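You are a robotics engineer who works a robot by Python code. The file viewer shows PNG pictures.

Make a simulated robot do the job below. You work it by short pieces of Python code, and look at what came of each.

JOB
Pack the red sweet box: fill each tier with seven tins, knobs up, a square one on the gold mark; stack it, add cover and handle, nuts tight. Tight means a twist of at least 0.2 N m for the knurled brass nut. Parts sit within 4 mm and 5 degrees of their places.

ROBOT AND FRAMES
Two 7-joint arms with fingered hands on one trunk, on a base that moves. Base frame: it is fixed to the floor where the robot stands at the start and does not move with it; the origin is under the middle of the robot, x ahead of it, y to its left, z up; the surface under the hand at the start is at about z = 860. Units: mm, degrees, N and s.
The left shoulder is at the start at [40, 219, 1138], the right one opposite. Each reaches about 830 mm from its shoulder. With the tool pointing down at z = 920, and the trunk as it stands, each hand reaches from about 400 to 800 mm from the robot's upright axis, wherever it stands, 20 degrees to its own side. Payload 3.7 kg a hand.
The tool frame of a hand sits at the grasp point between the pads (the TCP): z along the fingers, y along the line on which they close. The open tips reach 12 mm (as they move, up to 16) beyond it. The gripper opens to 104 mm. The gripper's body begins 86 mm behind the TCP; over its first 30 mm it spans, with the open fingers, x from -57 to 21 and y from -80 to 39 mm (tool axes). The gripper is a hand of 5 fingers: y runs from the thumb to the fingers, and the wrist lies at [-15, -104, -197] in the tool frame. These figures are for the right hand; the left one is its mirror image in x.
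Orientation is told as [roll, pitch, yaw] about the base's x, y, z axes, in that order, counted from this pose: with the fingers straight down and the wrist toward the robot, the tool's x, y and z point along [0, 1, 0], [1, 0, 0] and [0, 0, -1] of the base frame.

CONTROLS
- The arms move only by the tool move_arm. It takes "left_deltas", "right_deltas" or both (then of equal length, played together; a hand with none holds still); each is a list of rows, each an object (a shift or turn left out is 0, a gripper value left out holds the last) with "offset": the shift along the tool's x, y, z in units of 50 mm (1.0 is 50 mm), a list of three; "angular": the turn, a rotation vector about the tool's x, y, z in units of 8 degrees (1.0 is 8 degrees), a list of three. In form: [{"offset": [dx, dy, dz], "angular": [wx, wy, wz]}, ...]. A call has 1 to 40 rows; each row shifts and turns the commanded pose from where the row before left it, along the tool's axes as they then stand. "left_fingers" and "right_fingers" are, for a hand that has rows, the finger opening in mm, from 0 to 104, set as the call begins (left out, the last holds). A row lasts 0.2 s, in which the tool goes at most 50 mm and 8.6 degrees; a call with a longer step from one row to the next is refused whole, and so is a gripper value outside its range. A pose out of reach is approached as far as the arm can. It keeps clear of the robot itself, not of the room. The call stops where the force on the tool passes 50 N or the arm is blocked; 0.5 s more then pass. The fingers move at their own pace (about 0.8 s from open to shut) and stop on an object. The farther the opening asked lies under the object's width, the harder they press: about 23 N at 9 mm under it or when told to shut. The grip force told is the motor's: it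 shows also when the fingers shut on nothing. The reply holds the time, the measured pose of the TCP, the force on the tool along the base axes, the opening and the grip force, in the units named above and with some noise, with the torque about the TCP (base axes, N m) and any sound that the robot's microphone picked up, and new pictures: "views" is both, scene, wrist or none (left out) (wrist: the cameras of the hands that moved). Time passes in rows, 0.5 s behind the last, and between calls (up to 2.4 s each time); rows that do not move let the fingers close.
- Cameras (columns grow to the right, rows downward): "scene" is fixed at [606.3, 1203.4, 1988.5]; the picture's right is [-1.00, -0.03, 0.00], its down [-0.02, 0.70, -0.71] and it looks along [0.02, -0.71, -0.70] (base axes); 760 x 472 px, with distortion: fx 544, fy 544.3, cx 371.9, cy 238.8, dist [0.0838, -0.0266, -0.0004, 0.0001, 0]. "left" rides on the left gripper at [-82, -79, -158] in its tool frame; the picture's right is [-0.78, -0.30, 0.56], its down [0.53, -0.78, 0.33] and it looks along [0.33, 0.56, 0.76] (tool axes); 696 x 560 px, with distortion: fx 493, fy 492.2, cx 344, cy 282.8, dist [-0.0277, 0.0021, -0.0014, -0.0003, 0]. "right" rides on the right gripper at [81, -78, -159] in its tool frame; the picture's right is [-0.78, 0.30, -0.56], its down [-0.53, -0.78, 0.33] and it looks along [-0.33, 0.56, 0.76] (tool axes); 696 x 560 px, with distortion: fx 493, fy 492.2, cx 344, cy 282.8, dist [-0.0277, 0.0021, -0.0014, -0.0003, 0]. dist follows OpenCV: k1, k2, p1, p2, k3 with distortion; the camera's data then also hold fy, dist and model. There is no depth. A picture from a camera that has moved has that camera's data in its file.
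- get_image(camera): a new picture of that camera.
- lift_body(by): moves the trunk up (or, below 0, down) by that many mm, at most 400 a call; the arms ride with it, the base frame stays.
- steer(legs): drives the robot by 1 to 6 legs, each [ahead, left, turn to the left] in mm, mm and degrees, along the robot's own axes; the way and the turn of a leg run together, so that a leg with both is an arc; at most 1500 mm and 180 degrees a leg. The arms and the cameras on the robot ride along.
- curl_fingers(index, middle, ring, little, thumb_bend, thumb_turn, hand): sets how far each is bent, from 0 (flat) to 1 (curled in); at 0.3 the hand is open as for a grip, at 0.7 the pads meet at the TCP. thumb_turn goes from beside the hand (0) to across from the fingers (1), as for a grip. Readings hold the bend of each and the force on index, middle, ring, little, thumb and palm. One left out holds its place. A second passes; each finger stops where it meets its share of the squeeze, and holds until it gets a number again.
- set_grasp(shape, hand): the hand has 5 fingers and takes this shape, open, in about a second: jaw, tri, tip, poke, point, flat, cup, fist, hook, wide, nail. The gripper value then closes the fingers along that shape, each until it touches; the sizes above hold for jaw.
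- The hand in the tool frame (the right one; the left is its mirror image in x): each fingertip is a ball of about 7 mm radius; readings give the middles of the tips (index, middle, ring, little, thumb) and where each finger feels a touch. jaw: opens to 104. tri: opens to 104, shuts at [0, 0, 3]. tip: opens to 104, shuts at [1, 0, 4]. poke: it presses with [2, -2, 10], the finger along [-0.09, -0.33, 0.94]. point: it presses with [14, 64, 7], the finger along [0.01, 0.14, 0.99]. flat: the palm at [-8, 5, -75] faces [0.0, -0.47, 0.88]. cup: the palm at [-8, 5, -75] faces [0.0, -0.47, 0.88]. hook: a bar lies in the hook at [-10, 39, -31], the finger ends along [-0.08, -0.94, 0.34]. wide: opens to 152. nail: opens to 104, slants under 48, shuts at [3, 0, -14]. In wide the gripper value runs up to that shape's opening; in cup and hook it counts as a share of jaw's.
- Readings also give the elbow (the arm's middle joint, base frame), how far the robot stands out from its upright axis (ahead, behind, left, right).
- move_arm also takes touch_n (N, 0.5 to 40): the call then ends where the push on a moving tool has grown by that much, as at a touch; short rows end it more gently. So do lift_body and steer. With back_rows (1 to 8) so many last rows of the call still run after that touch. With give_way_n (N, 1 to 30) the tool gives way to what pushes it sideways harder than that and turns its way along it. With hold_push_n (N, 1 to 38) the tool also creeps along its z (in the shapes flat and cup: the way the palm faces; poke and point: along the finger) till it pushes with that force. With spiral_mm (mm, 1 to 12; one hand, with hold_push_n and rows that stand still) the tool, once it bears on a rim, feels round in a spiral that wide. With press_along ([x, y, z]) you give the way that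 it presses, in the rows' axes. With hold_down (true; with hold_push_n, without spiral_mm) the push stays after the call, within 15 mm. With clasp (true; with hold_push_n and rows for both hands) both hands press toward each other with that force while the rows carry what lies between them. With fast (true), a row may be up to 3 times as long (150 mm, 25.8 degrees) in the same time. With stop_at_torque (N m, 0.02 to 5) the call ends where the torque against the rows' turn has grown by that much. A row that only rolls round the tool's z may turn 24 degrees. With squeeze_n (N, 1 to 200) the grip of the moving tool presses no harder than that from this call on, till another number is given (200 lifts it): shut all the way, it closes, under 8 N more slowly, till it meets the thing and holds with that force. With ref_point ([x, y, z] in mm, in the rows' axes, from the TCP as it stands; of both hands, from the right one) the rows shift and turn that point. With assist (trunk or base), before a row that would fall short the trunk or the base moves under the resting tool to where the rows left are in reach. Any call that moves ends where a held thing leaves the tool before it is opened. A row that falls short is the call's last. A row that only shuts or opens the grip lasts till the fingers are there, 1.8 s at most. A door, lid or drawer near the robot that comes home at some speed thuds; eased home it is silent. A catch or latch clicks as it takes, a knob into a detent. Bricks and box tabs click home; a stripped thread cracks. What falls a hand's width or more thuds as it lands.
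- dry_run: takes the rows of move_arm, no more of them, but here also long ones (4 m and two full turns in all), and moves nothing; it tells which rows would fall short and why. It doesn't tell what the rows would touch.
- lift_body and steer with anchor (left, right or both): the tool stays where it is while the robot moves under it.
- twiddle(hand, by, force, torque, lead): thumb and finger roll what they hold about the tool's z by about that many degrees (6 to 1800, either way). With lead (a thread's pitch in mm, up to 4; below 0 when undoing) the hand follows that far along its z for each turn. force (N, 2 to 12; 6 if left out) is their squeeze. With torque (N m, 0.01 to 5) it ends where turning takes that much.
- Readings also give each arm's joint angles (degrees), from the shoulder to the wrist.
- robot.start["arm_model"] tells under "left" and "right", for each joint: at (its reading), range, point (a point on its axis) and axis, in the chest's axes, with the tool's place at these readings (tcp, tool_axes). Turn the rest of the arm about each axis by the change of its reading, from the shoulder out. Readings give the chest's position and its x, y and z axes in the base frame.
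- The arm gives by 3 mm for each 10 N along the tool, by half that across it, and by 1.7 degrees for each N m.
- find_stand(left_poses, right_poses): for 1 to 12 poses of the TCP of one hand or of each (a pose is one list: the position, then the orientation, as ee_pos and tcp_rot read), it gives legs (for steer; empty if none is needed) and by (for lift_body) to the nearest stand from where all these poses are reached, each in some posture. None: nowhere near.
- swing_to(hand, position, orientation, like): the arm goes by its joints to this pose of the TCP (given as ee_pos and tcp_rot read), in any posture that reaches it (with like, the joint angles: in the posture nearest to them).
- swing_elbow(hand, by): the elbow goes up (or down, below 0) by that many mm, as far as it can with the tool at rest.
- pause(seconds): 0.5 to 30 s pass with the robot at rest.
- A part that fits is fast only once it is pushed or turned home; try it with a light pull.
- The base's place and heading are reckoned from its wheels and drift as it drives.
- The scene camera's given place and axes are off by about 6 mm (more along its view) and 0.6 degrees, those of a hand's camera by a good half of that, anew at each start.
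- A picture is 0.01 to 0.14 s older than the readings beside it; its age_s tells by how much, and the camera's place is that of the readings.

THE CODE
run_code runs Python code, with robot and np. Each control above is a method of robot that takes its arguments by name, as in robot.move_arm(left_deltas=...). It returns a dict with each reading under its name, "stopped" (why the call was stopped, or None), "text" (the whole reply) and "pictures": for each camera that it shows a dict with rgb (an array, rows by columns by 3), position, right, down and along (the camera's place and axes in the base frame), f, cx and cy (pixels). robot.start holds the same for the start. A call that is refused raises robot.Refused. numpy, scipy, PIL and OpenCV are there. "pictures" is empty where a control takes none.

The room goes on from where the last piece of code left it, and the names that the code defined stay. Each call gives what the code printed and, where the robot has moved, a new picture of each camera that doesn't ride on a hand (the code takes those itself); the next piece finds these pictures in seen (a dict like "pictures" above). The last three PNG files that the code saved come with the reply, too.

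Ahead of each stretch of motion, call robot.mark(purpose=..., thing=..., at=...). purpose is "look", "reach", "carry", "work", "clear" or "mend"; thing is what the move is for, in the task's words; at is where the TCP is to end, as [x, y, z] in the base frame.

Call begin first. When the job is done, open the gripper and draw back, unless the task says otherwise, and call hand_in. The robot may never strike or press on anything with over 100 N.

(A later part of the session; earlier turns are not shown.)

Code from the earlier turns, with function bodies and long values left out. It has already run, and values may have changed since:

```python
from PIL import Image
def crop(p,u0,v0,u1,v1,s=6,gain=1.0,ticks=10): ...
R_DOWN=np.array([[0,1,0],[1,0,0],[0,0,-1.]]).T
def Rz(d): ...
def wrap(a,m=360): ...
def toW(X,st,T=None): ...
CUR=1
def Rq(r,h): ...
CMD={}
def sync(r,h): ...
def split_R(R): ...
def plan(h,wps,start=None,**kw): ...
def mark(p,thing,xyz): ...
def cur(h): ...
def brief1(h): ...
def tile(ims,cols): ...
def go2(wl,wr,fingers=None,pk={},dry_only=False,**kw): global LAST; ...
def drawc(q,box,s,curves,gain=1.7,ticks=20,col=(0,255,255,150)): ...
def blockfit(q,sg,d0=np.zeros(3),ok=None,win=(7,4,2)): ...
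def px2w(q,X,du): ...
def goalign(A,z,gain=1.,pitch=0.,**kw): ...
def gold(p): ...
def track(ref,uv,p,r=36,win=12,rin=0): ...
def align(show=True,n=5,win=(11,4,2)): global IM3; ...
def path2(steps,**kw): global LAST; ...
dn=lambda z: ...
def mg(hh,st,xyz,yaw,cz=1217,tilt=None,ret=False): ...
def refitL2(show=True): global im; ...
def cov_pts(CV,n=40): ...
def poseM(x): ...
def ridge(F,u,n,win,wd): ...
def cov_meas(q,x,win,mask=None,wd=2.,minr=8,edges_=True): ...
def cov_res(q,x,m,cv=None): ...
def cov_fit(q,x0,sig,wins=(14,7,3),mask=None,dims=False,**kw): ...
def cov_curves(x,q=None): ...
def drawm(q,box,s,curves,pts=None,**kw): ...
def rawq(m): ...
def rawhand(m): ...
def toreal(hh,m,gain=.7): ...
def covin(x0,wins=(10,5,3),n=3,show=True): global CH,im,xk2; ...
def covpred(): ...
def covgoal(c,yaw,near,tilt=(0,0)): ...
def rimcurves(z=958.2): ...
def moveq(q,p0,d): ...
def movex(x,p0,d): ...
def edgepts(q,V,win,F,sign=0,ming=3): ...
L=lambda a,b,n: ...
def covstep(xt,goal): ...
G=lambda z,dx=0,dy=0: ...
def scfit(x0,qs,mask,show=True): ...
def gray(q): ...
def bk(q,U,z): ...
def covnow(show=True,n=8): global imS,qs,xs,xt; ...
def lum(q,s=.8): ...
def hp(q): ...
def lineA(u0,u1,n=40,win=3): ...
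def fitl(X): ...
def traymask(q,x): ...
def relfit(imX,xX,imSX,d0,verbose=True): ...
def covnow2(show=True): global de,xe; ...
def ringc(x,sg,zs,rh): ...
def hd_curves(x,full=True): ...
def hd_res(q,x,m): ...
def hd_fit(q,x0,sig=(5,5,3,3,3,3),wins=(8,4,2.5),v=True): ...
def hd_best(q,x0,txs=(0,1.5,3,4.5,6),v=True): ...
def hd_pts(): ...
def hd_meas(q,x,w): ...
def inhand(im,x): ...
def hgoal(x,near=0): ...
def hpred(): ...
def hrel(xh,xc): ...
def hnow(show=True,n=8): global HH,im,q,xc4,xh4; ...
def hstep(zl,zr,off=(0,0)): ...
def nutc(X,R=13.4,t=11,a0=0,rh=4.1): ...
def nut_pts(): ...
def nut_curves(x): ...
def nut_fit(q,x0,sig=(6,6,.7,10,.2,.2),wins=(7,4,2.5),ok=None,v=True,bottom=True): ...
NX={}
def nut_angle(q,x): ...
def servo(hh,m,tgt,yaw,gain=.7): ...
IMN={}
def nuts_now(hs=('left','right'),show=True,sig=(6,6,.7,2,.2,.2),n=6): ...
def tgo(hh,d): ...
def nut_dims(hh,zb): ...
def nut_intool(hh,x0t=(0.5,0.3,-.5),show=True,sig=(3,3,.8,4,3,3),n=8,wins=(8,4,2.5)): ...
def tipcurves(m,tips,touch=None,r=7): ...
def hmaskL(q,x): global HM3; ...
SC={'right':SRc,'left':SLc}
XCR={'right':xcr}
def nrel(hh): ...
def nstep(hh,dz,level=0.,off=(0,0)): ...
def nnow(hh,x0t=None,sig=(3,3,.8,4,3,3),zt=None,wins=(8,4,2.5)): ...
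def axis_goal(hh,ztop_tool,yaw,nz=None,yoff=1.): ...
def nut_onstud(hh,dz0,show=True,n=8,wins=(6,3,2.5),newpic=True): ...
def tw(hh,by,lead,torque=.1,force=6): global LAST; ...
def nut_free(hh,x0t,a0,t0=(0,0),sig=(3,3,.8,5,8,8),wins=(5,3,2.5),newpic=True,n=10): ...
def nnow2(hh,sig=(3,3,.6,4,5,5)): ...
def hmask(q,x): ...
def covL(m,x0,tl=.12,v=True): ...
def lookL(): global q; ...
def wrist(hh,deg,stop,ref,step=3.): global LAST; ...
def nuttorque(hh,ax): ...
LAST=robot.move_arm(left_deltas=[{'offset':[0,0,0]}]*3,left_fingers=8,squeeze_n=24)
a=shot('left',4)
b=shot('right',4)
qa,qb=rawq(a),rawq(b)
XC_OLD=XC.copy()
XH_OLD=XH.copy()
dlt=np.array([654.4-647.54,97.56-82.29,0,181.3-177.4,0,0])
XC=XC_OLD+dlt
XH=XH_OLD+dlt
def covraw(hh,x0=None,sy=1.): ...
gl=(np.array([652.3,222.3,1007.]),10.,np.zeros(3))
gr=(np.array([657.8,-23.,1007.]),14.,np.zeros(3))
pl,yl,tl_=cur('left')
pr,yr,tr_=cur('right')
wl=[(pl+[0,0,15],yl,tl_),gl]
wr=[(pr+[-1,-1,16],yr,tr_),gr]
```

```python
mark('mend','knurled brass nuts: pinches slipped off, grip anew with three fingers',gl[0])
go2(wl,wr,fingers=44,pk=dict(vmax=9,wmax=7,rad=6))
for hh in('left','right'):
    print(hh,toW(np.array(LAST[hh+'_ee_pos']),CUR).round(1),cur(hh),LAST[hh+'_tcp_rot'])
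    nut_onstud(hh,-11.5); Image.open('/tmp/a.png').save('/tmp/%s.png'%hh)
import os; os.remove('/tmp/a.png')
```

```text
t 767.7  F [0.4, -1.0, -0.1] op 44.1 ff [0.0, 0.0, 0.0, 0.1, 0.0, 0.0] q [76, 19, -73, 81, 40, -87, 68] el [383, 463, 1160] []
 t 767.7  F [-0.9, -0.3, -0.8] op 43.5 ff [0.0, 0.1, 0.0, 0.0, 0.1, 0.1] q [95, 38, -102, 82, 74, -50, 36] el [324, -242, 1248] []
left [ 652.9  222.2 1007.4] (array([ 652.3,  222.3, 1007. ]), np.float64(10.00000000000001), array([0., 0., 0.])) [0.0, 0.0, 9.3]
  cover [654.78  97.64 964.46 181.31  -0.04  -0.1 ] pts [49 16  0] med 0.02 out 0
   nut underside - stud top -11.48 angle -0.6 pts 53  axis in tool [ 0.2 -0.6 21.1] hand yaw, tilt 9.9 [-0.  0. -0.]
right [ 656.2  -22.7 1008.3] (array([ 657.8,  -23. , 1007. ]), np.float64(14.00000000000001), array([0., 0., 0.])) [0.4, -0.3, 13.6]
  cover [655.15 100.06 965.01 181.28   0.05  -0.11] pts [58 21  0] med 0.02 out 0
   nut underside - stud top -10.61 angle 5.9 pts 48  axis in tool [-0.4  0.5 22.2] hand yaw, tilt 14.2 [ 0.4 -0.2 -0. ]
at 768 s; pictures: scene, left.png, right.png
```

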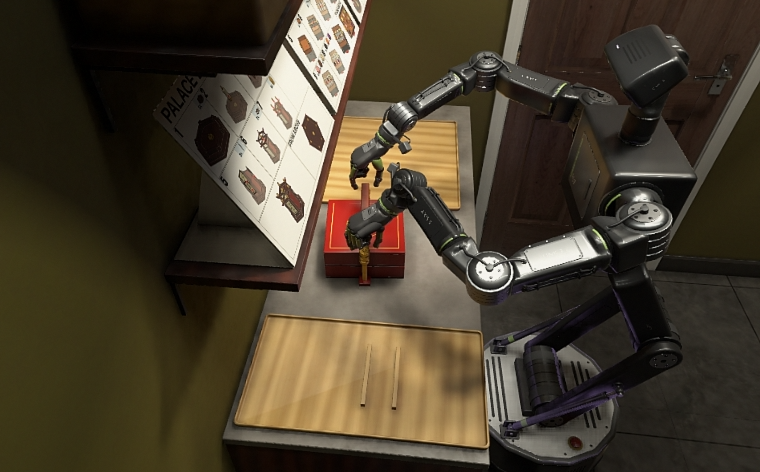

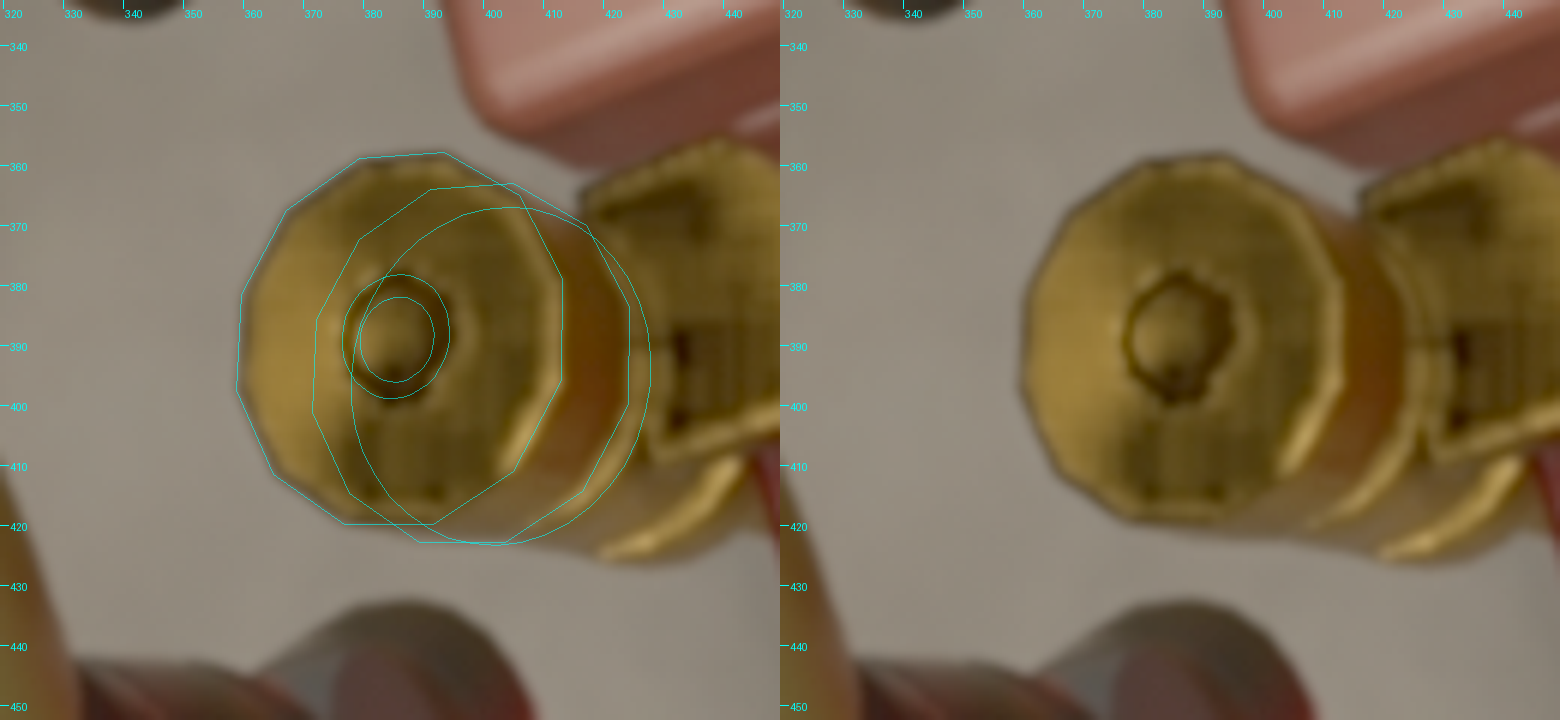

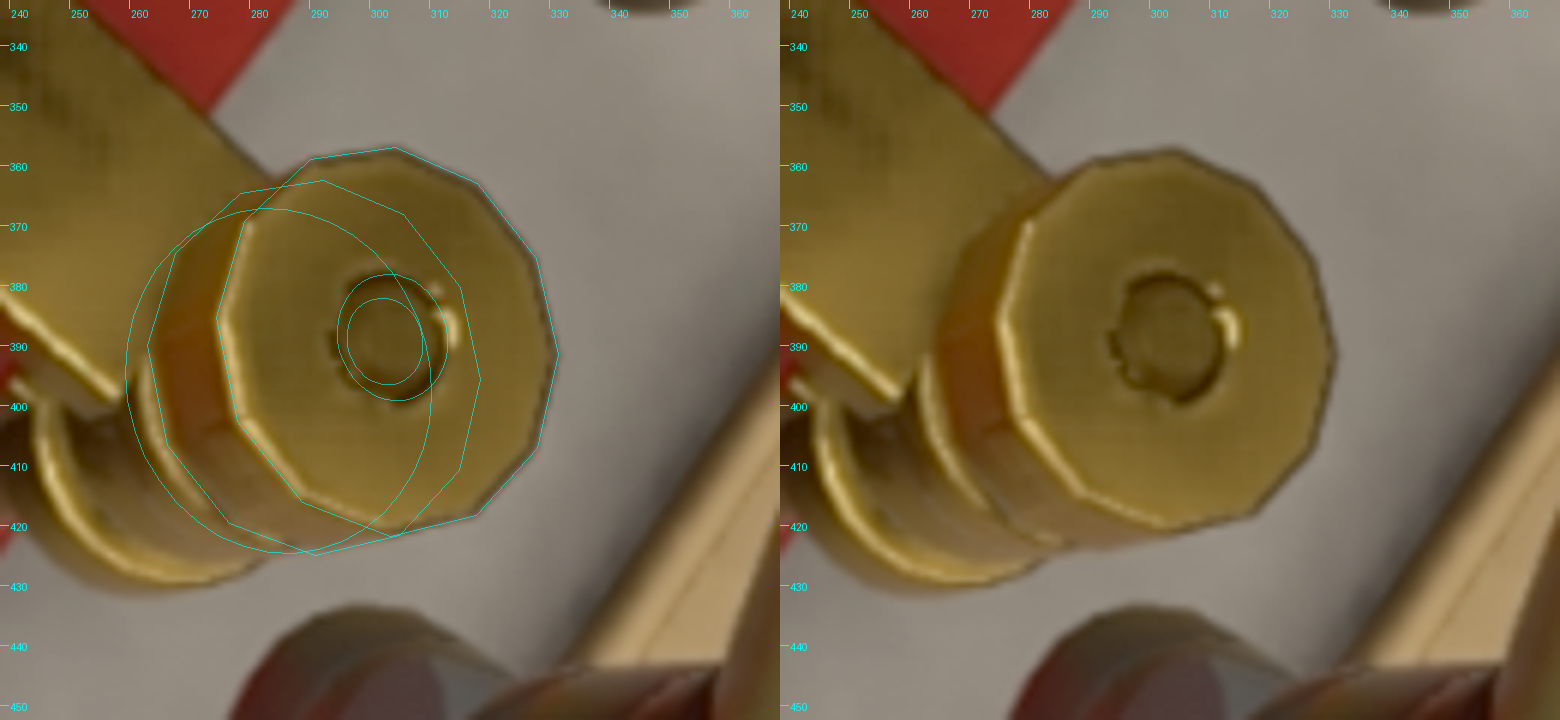

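```python
for hh in('left','right'):
    LAST=robot.set_grasp(shape='tri',hand=hh); brief1(hh); print(LAST[hh+'_fingertips'],LAST[hh+'_bend'])
mark('reach','knurled brass nuts',cur('left')[0]-[0,0,23])
go2([tgo('left',(0,0,9))],[tgo('right',(0,0,10))],fingers=42,pk=dict(vmax=4,wmax=7))
for hh in('left','right'): print(LAST[hh+'_fingertips'],LAST[hh+'_bend'])
```

```text
t 768.6  F [-0.5, -0.4, 0.3] op 97.6 ff [0.0, 0.1, 0.1, 0.0, 0.0, 0.0] q [76, 19, -73, 81, 40, -87, 68] el [383, 463, 1160] []
[[-8.5, 56.9, 4.3], [9.6, 50.8, 3.5], [25.0, -7.5, -55.1], [36.0, -8.0, -61.8], [-0.6, -58.8, 2.5]] [0.31, 0.36, 0.95, 0.96, 0.32, 0.97]
 t 769.6  F [0.0, -1.3, -0.7] op 92.6 ff [0.1, 0.0, 0.1, 0.0, 0.1, 0.0] q [95, 38, -102, 82, 74, -50, 36] el [324, -242, 1248] []
[[8.0, 57.8, 3.1], [-8.8, 54.1, 3.9], [-25.5, -7.0, -54.9], [-36.4, -7.8, -61.8], [-0.5, -59.1, 2.1]] [0.32, 0.34, 0.95, 0.96, 0.35, 0.98]
 t 771.1  F [-0.8, -0.1, 0.5] op 45.8 ff [0.0, 0.0, 0.1, 0.0, 0.1, 0.0] q [75, 19, -73, 81, 40, -86, 69] el [385, 461, 1156] []
 t 771.1  F [0.6, -0.3, 0.3] op 43.9 ff [0.0, 0.1, 0.0, 0.0, 0.0, 0.0] q [94, 38, -102, 82, 73, -49, 37] el [323, -242, 1242] []
[[-9.3, 29.0, 3.3], [7.0, 28.7, 4.1], [25.0, -7.5, -55.1], [36.0, -8.0, -61.8], [0.0, -31.7, 3.3]] [0.53, 0.53, 0.95, 0.96, 0.52, 1.0]
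[[7.8, 27.6, 4.2], [-8.5, 27.3, 4.0], [-25.5, -7.0, -54.9], [-36.4, -7.8, -61.8], [-0.7, -29.8, 3.5]] [0.54, 0.54, 0.95, 0.96, 0.53, 1.0]
at 771 s; pictures: scene
```

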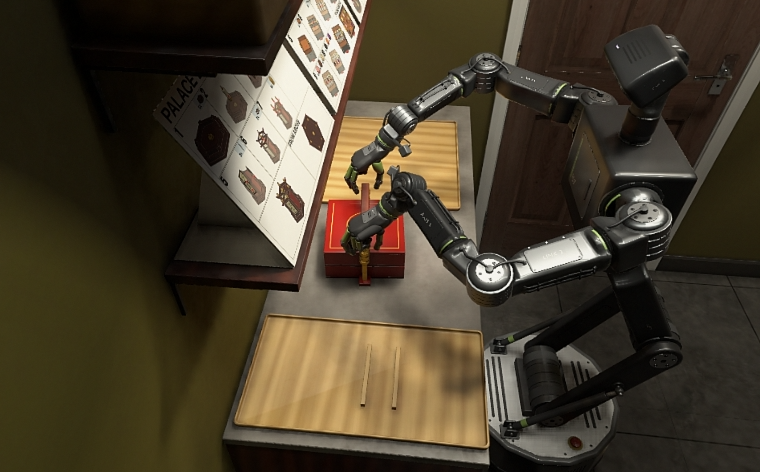

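```python
def axis_goal2(hh,ztop_tool,yaw,off):
    Rc,c=poseM(XCR[hh]); S=c+Rc@SC[hh]; R=Rz(yaw)@R_DOWN; tgt=np.r_[S[:2]-(R@[off[0],off[1],0])[:2],NX[hh][2]+ztop_tool]
    p,y,t=cur(hh); pr,Rr=rawhand(IMN[hh]); yr,tr=split_R(Rr); return p+(tgt-pr),y+wrap(yaw-yr),t-tr
for hh in('left','right'): nut_onstud(hh,-11.5,show=False)
OFF={'left':(-.8,0),'right':(-.5,0)}
gl=axis_goal2('left',-1.3,12.,OFF['left']); gr=axis_goal2('right',-1.3,16.,OFF['right']); print(gl,gr,cur('left'),cur('right'))
go2([gl],[gr],pk=dict(vmax=5,wmax=7))
for hh in('left','right'):
    nut_onstud(hh,-11.5); Image.open('/tmp/a.png').save('/tmp/%s.png'%hh); print(LAST[hh+'_fingertips'],LAST[hh+'_moment'])
os.remove('/tmp/a.png')
```

```text
cover [654.22  97.8  964.12 181.36  -0.11  -0.11] pts [48 16  0] med 0.02 out 0
   nut underside - stud top -11.62 angle -0.9 pts 50  axis in tool [-0.1 -0.2 12.1] hand yaw, tilt 9.9 [ 0.1  0.1 -0. ]
  cover [654.81 100.05 965.07 181.33   0.01  -0.12] pts [54 23  0] med 0.04 out 0
   nut underside - stud top -10.71 angle 6.3 pts 48  axis in tool [ 0.2  1.4 12.2] hand yaw, tilt 14.2 [ 0.4 -0.2 -0. ]
(array([651.89578867, 223.01077619, 984.64183947]), np.float64(12.104395169214637), array([-0.11939081, -0.05931775,  0.        ])) (array([658.99587101, -21.87120118, 983.47930323]), np.float64(15.824927439305736), array([-0.36364489,  0.16060844,  0.        ])) (array([652.3, 222.3, 998. ]), np.float64(10.00000000000001), array([ 0.,  0., -0.])) (array([657.8, -23. , 997. ]), np.float64(14.00000000000001), array([0., 0., 0.]))
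 t 772.4  F [0.5, -0.1, -0.2] op 41.2 ff [0.0, 0.0, 0.0, 0.0, 0.1, 0.1] q [74, 19, -73, 81, 38, -86, 71] el [383, 460, 1150] []
 t 772.4  F [-0.2, -0.4, -1.1] op 42.4 ff [0.1, 0.1, 0.0, 0.0, 0.1, 0.0] q [93, 37, -104, 81, 73, -46, 36] el [323, -240, 1240] []
  cover [654.88  98.97 964.98 181.33  -0.08  -0.11] pts [46 16  0] med 0.02 out 0
   nut underside - stud top -11.91 angle -1.8 pts 54  axis in tool [-0.4 -0.3 -1.5] hand yaw, tilt 12.0 [-0.4 -0.1 -0. ]
[[-8.8, 27.7, 3.9], [9.4, 28.1, 3.9], [25.0, -7.5, -55.1], [36.0, -8.0, -61.8], [0.0, -28.4, 2.9]] [0.03, 0.0, -0.01]
  cover [653.48 100.11 964.2  181.4    0.12  -0.08] pts [21 29  0] med 0.03 out 0
   nut underside - stud top -10.82 angle 6.0 pts 46  axis in tool [-1.6 -0.5 -2. ] hand yaw, tilt 15.8 [-0.1  0.   0. ]
[[8.4, 27.6, 3.9], [-8.5, 27.3, 4.0], [-25.5, -7.0, -54.9], [-36.5, -8.0, -60.8], [0.0, -29.1, 2.9]] [0.01, -0.01, -0.02]
at 772 s; pictures: scene, left.png, right.png
```

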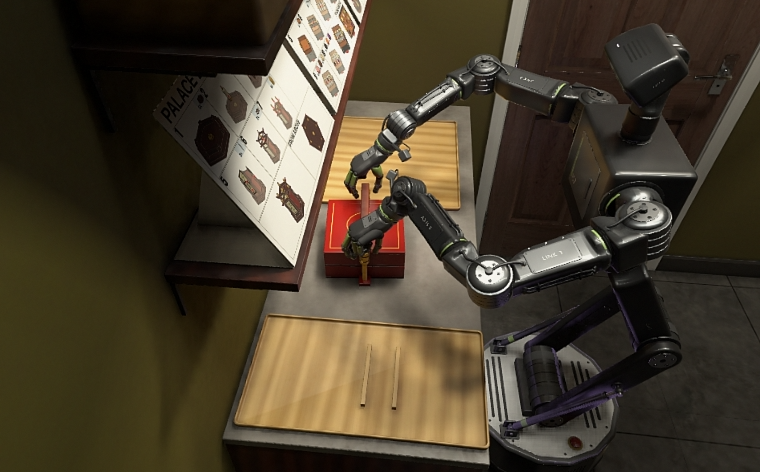

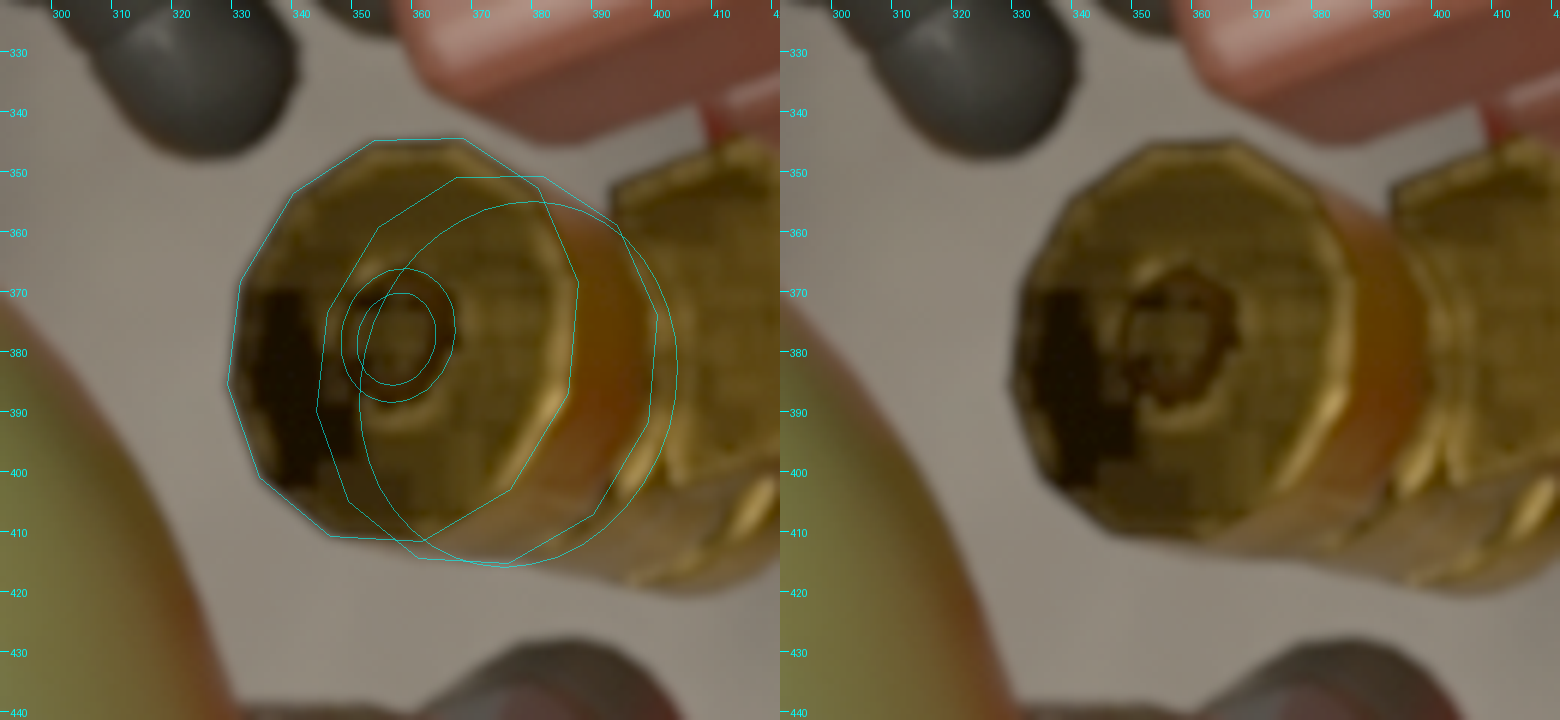

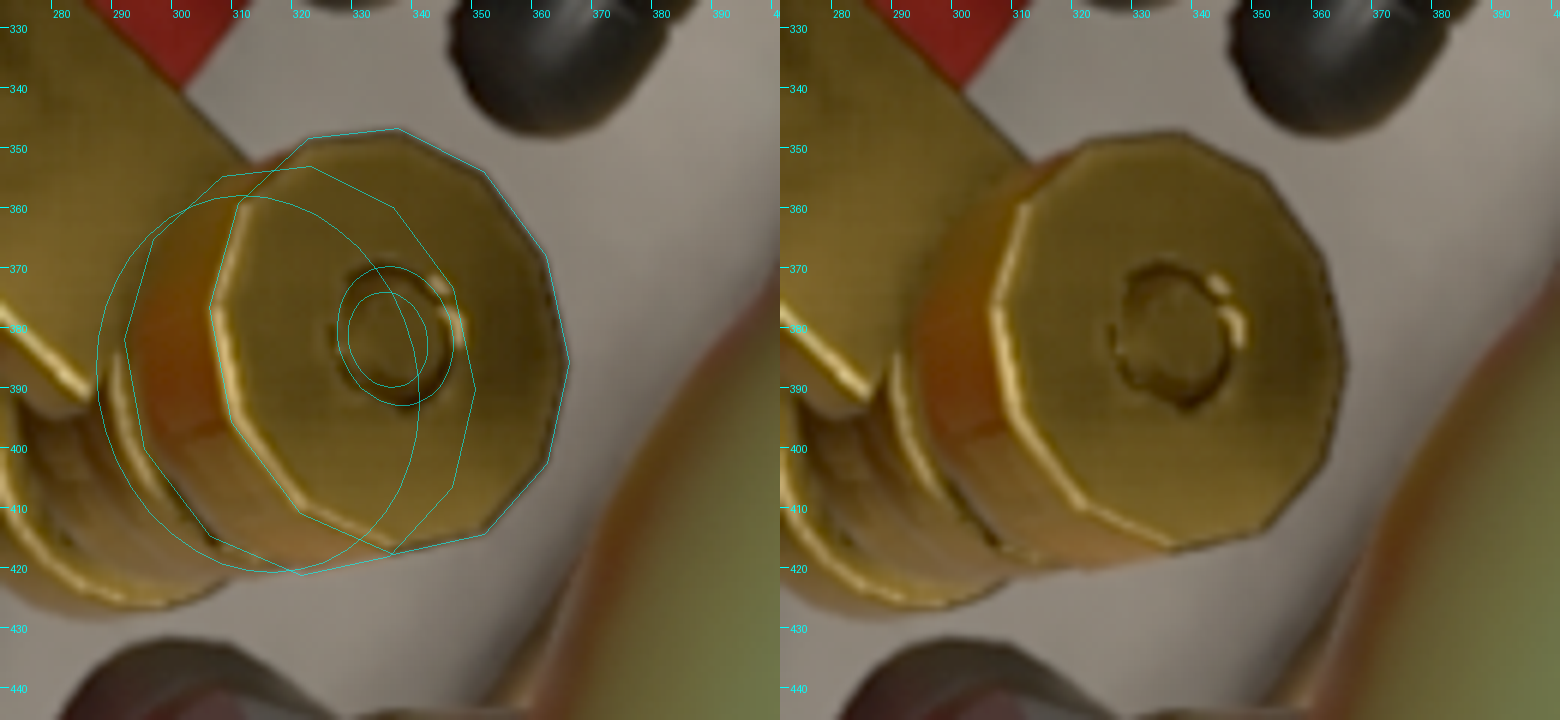

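```python
h='left'
mark('work','tighten the left knurled brass nut',cur(h)[0])
LAST=robot.move_arm(left_deltas=[{'offset':[0,0,0]}]*3,left_fingers=10,squeeze_n=24); brief1(h)
def hstate(hh): print('   F',LAST.get(hh+'_mean force'),'M',LAST[hh+'_moment'],'tips',[LAST[hh+'_fingertips'][i] for i in(0,1,4)],'touch',LAST.get(hh+'_touch'),'grip',LAST[hh+'_grasp_force'],'pos',LAST[hh+'_ee_pos'],LAST[hh+'_tcp_rot'])
hstate(h)
nut_onstud('left',-11.8)
```

```text
t 773.9  F [-3.2, 0.0, -0.6] op 20.3 ff [8.8, 7.4, 0.0, 0.0, 18.6, 0.1] q [74, 19, -74, 81, 38, -86, 71] el [383, 460, 1150] []
   F [-1.92, -0.46, 0.11] M [-0.01, 0.0, 0.04] tips [[-8.9, 16.0, 3.4], [8.6, 14.7, 2.3], [-1.5, -16.9, 2.4]] touch [[-5.8, 12.3, 3.3], [6.4, 12.3, 2.1], None, None, [-0.7, -12.9, 1.6]] grip 22.4 pos [671.7, 212.3, 983.6] [-0.4, 0.0, 11.2]
  cover [654.25  97.71 964.34 181.31  -0.06  -0.07] pts [45 17  0] med 0.02 out 0
   nut underside - stud top -12.26 angle -1.1 pts 51  axis in tool [-0.5  1.2 -1.9] hand yaw, tilt 12.0 [-0.4  0.  -0. ]
at 774 s; pictures: scene, a.png
```

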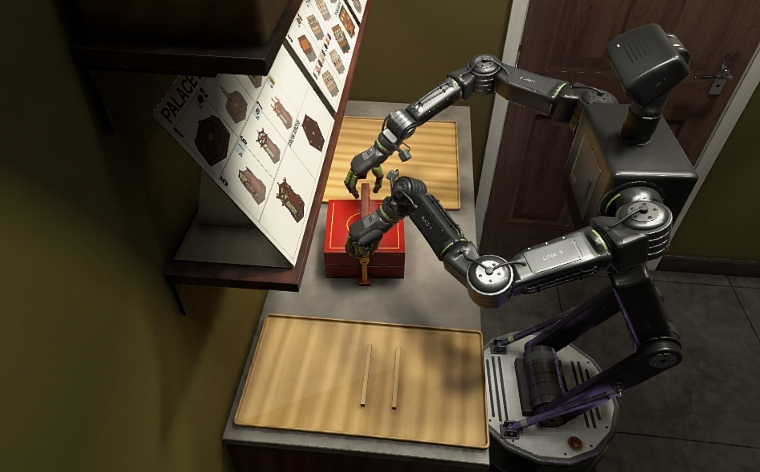

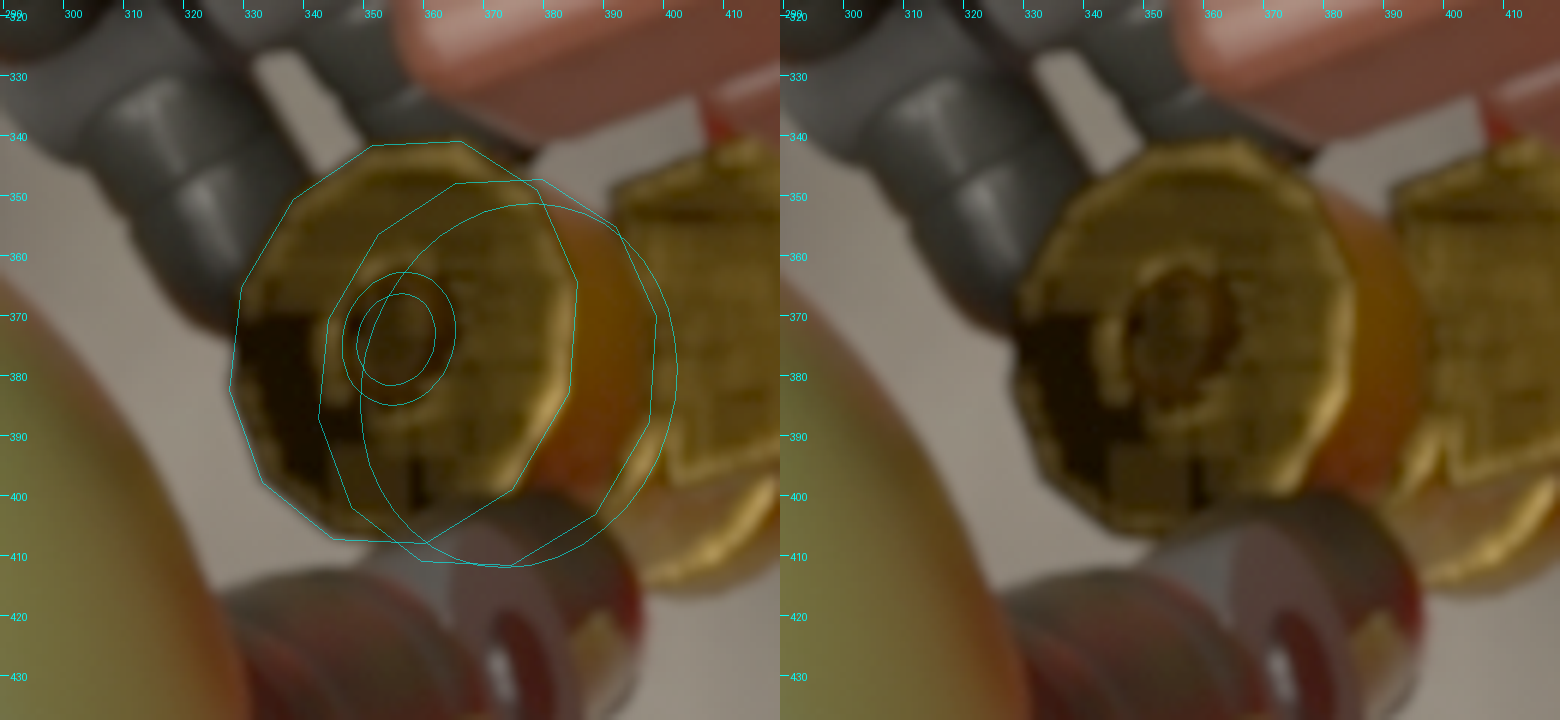

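```python
def wrist2(hh,deg,stop,ref,step=3.):
    "turn about the nut's axis; keep the commanded pose when the call is not stopped"
    global LAST
    n=int(round(abs(deg)/step)); p,R=CMD[hh]
    LAST=robot.move_arm(**{hh+'_deltas':[{'angular':[0,0,np.sign(deg)*step/8]}]*n},stop_at_torque=stop,ref_point=[float(v) for v in ref])
    if LAST['stopped']: sync(LAST,hh)
    else:
        R2=R@Rz(np.sign(deg)*step*n); CMD[hh]=(p+R@np.array(ref,float)-R2@np.array(ref,float),R2)
    brief1(hh); print('   stopped:',LAST['stopped']); hstate(hh); print('   torque on nut',nuttorque(hh,ref))
wrist2('left',30,.3,(-.5,.3,0))
nut_onstud('left',-11.8)
```

```text
t 776.4  F [0.0, 2.8, 0.4] op 17.4 ff [11.9, 4.3, 0.1, 0.0, 16.7, 0.1] q [73, 26, -73, 82, 50, -68, 40] el [369, 497, 1149] []
   stopped: None
   F None M [0.02, -0.01, 0.2] tips [[-9.5, 16.5, 4.4], [8.5, 11.4, 1.6], [0.8, -16.2, 1.9]] touch [[-8.3, 12.3, 3.7], [5.7, 8.4, 2.1], None, None, [-0.3, -11.0, 2.1]] grip 19.7 pos [672.3, 216.3, 983.5] [-0.1, 0.0, -18.1]
   torque on nut 0.2
  cover [654.04  98.94 964.64 181.23  -0.06  -0.11] pts [48 32  0] med 0.03 out 0
   nut underside - stud top -11.98 angle -5.2 pts 49  axis in tool [-4.3  0.9 -1.7] hand yaw, tilt -17.6 [-0.1 -0.1  0. ]
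at 776 s; pictures: scene, a.png
```

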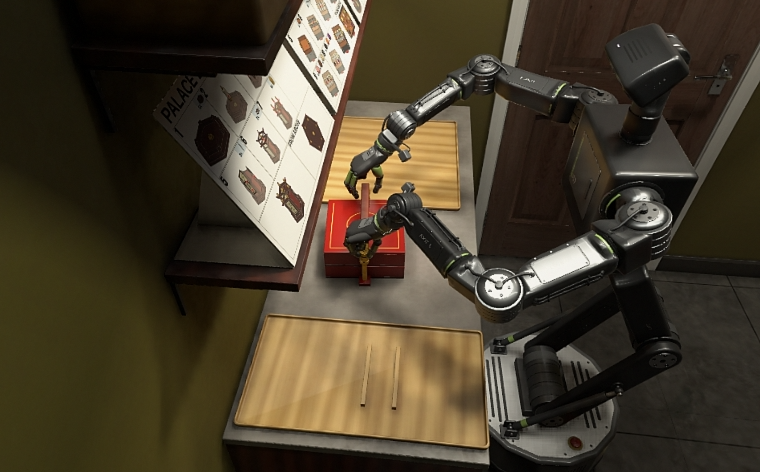

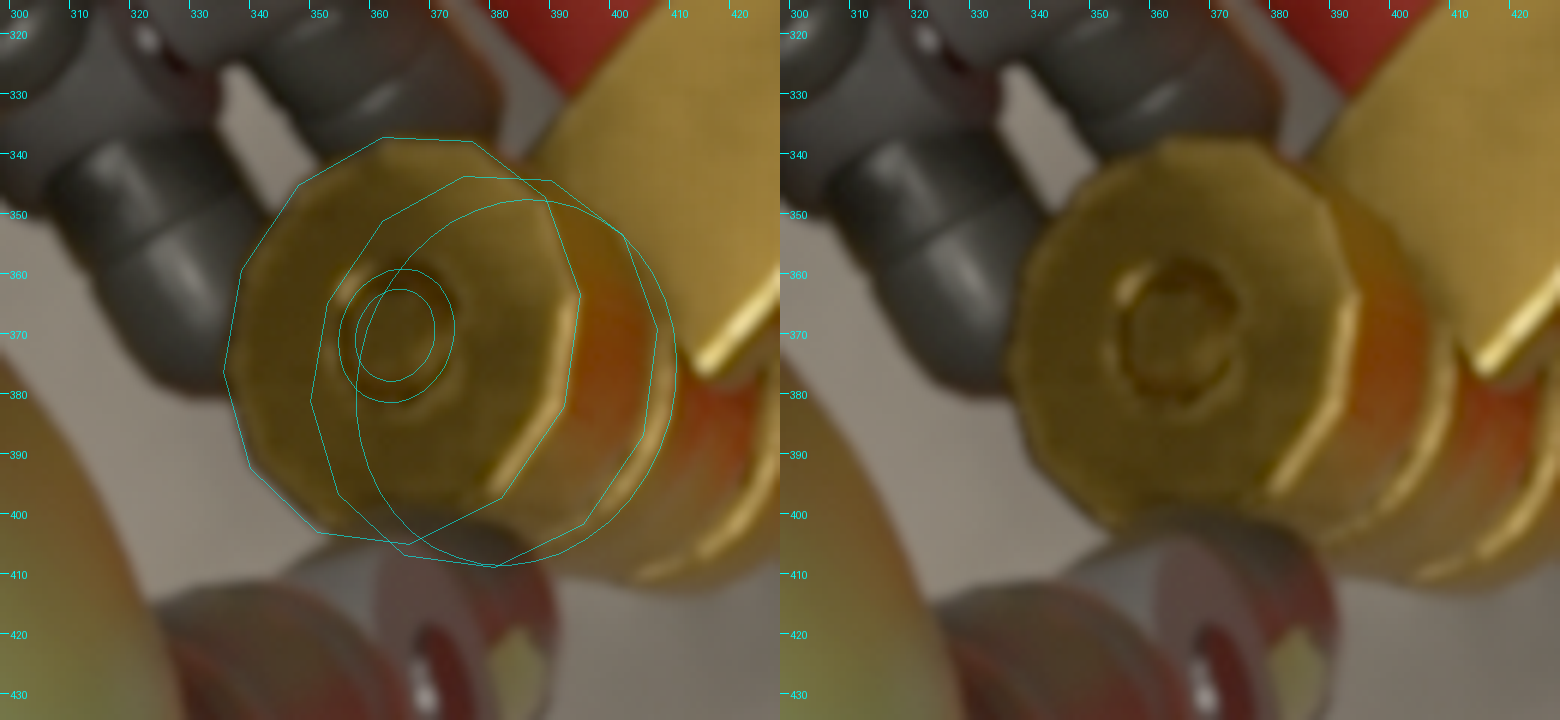

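```python
h='left'
n=6; step=2.5; p,R=CMD[h]; ref=np.array([-2.,.6,0])
rows=[{'offset':[-.014,0,0]}]*2+[{'angular':[0,0,step/8]}]*n
LAST=robot.move_arm(left_deltas=rows,left_fingers=0,squeeze_n=200,stop_at_torque=.1,ref_point=ref.tolist())
if LAST['stopped']: sync(LAST,h)
else:
    R2=R@Rz(step*n); CMD[h]=(p+R@(ref+[-1.4,0,0])-R2@ref,R2)
brief1(h); print('   stopped:',LAST['stopped']); hstate(h); print('torque',nuttorque(h,(-4,1)))
nut_onstud('left',-11.8)
```

```text
t 778.4  F [2.3, 5.1, 0.0] op 16.7 ff [14.6, 6.0, 0.1, 0.1, 19.7, 0.0] q [73, 28, -71, 79, 61, -62, 20] el [369, 507, 1152] []
   stopped: None
   F None M [-0.01, 0.03, 0.24] tips [[-7.4, 16.1, 3.7], [9.5, 11.5, 2.4], [0.0, -16.1, 2.3]] touch [[-8.0, 12.8, 4.2], [5.7, 6.6, 2.7], None, None, [-1.4, -10.6, 1.4]] grip 22.8 pos [674.6, 215.8, 984.7] [-0.1, -0.4, -33.0]
torque 0.238
  cover [654.47  97.78 963.01 181.34  -0.17  -0.02] pts [20 59  0] med 0.05 out 0
   nut underside - stud top -11.9 angle 14.6 pts 54  axis in tool [-4.6  1.2 -1.4] hand yaw, tilt -32.3 [-0.1 -0.4  0. ]
at 778 s; pictures: scene, a.png
```

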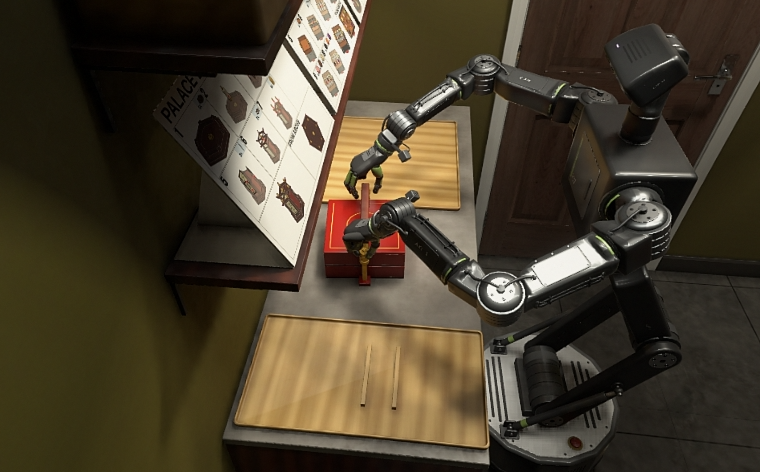

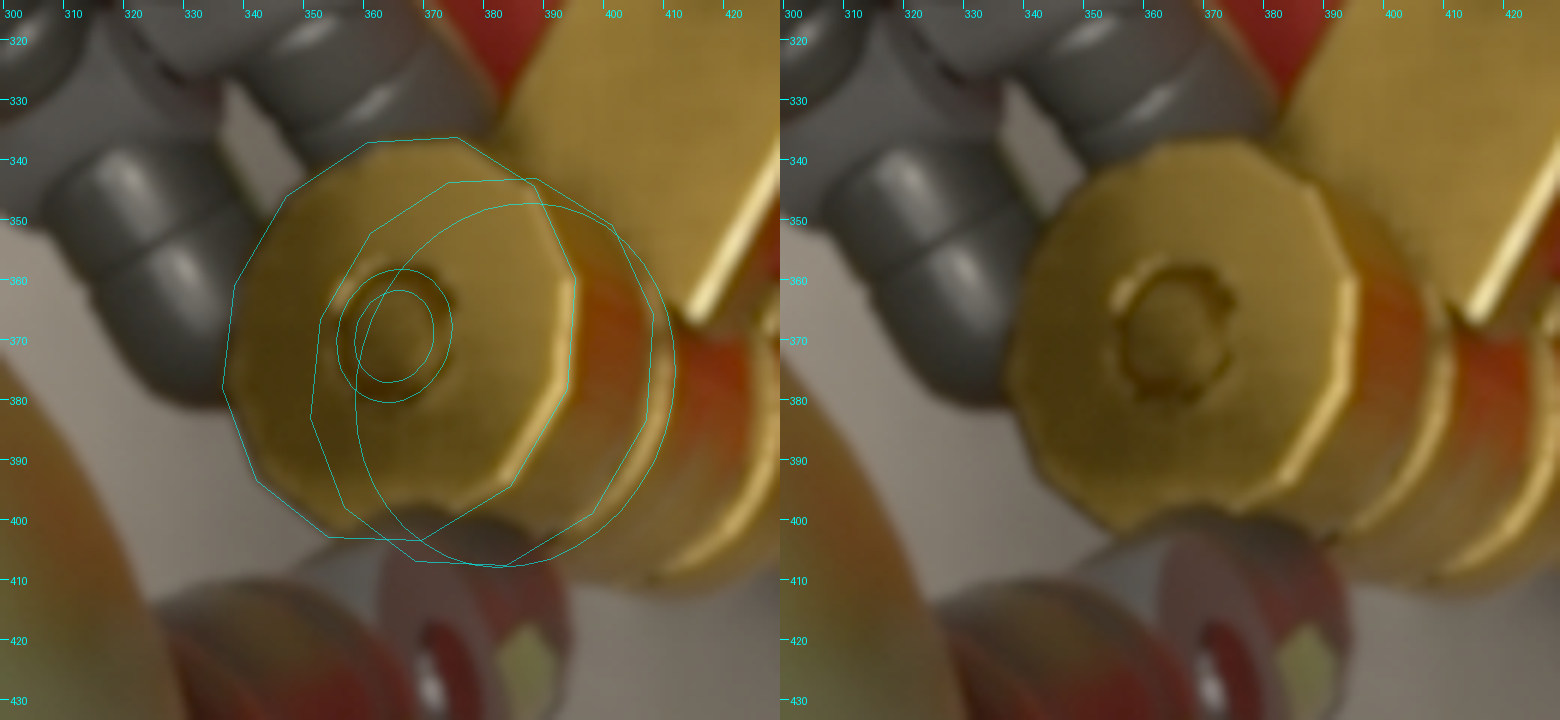

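```python
g0=(gl[0]+[0,-.8,.3],1.,gl[2])
rows,poses=plan('left',[g0],vmax=5,wmax=8)
rows=[{'offset':[0,0,0]}]*2+rows
t=robot.dry_run(left_deltas=rows)['text'].split('\n')[0]; print(t); assert 'every row' in t
LAST=robot.move_arm(left_deltas=rows,left_fingers=38)
if LAST['stopped']: sync(LAST,'left')
else: CMD['left']=poses[-1]
brief1('left'); hstate('left')
nut_onstud('right',-11,show=False); nut_onstud('left',-11.8)
```

```text
every row is in reach
 t 781.9  F [-0.2, -0.4, -0.4] op 37.6 ff [0.0, 0.1, 0.1, 0.0, 0.0, 0.0] q [73, 22, -72, 82, 40, -79, 60] el [377, 477, 1146] []
   F None M [0.03, 0.0, 0.0] tips [[-8.0, 26.5, 4.8], [9.3, 25.9, 2.7], [-0.2, -27.1, 2.8]] touch None grip 0.1 pos [673.5, 214.0, 984.7] [-0.5, -0.1, 0.3]
  cover [653.57 100.   964.38 181.35   0.09  -0.04] pts [50 27  0] med 0.04 out 0
   nut underside - stud top -10.8 angle 5.7 pts 47  axis in tool [-1.5 -0.5 -1.9] hand yaw, tilt 15.7 [-0.1 -0.  -0. ]
  cover [654.41  97.89 963.9  181.26  -0.12  -0.18] pts [47 18  0] med 0.02 out 0
   nut underside - stud top -11.76 angle 14.9 pts 49  axis in tool [-0.6 -1.  -2. ] hand yaw, tilt 0.8 [-0.4 -0.1  0. ]
at 782 s; pictures: scene, a.png
```

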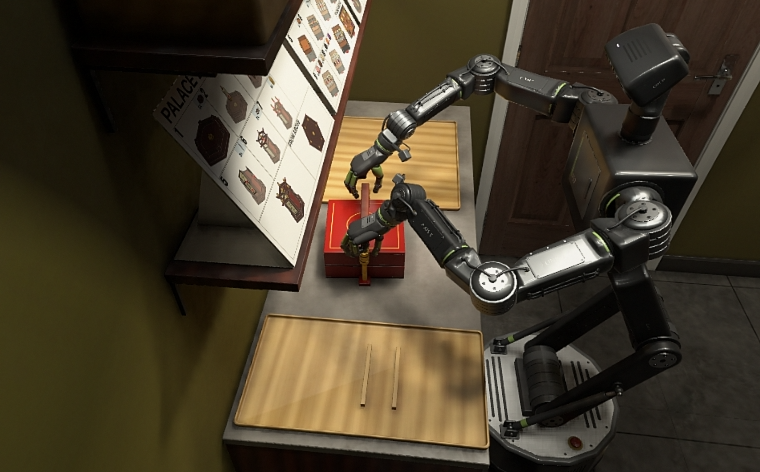

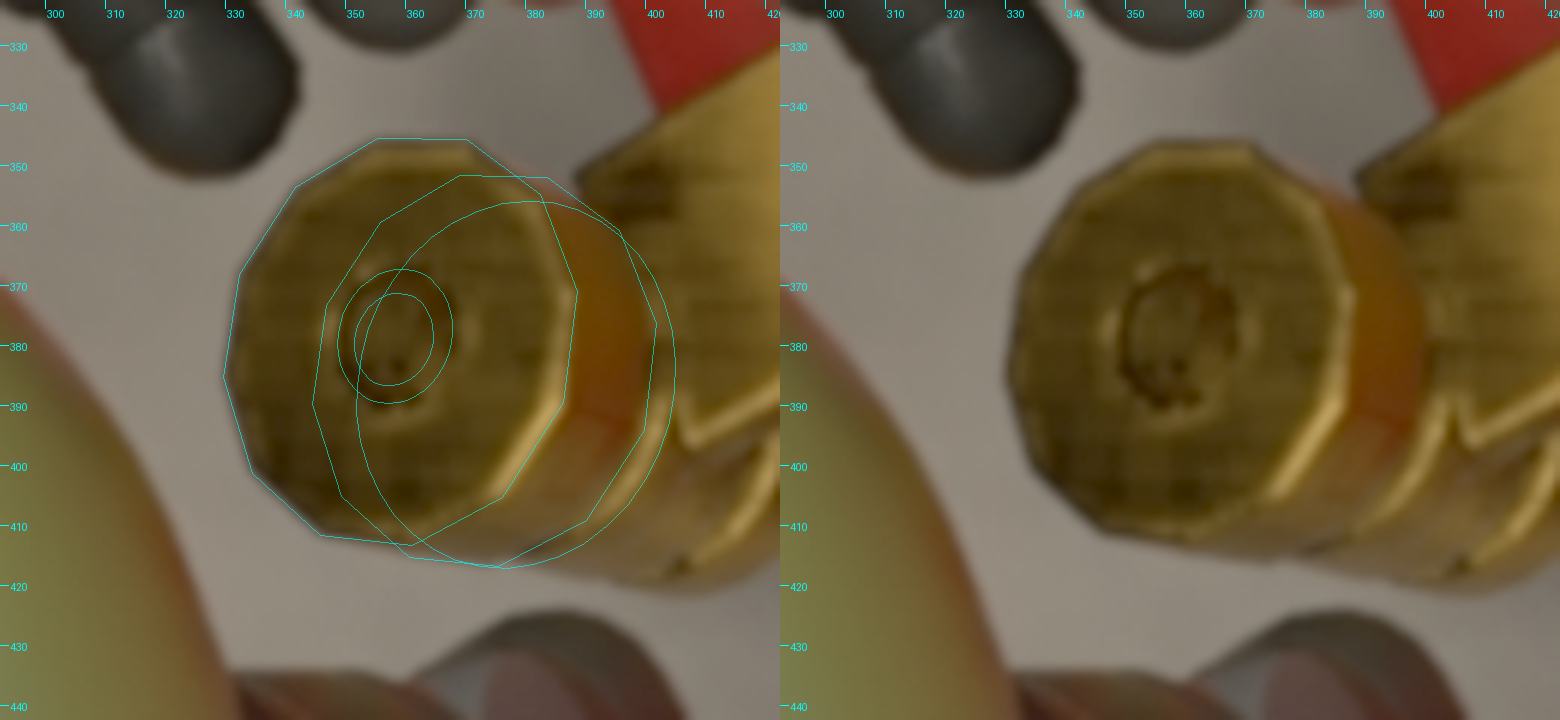

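```python
still=[{'offset':[0,0,0]}]*3
LAST=robot.move_arm(left_deltas=still,right_deltas=still,left_fingers=0,right_fingers=0,squeeze_n=200)
for hh in('left','right'): brief1(hh); hstate(hh)
ok=all(LAST[hh+'_opening']>17 and min(LAST[hh+'_finger forces'][i] for i in(0,1,4))>2 and np.linalg.norm(LAST[hh+'_force'])<8 for hh in('left','right')); print(ok)
if ok:
    wrist2('left',25,.32,(-1.,.3,0),step=2.5); hstate('right')
nut_onstud('left',-11.8)
```

```text
t 784.2  F [-3.3, 0.9, 0.9] op 15.8 ff [10.7, 8.7, 0.0, 0.0, 20.4, 0.1] q [72, 22, -72, 82, 40, -79, 60] el [377, 477, 1146] []
   F [-1.38, -0.16, -0.14] M [0.0, 0.01, 0.04] tips [[-10.1, 13.9, 3.1], [8.9, 10.6, 2.7], [-0.4, -15.7, 2.3]] touch [[-7.1, 11.7, 3.4], [5.8, 9.0, 2.9], None, None, [0.2, -13.0, 1.2]] grip 22.9 pos [672.1, 212.0, 983.5] [-0.5, -0.1, 0.2]
 t 784.2  F [0.1, 0.9, -0.1] op 16.5 ff [6.1, 7.8, 0.1, 0.1, 13.5, 0.1] q [93, 37, -104, 81, 73, -46, 36] el [329, -237, 1238] []
   F [0.1, 0.39, -0.06] M [0.01, 0.0, -0.05] tips [[9.7, 12.5, 3.1], [-9.4, 14.9, 4.3], [0.6, -16.2, 3.3]] touch [[6.4, 8.8, 3.7], [-7.6, 11.1, 4.4], None, None, [-0.6, -13.4, 3.0]] grip 15.9 pos [674.3, -30.7, 984.2] [-0.1, 0.0, 15.0]
False
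  cover [654.59  97.57 964.7  181.29  -0.08  -0.2 ] pts [47 18  0] med 0.02 out 0
   nut underside - stud top -12.19 angle 12.8 pts 49  axis in tool [-0.6 -0.1 -2. ] hand yaw, tilt 0.7 [-0.4  0.  -0. ]
at 784 s; pictures: scene, a.png
```

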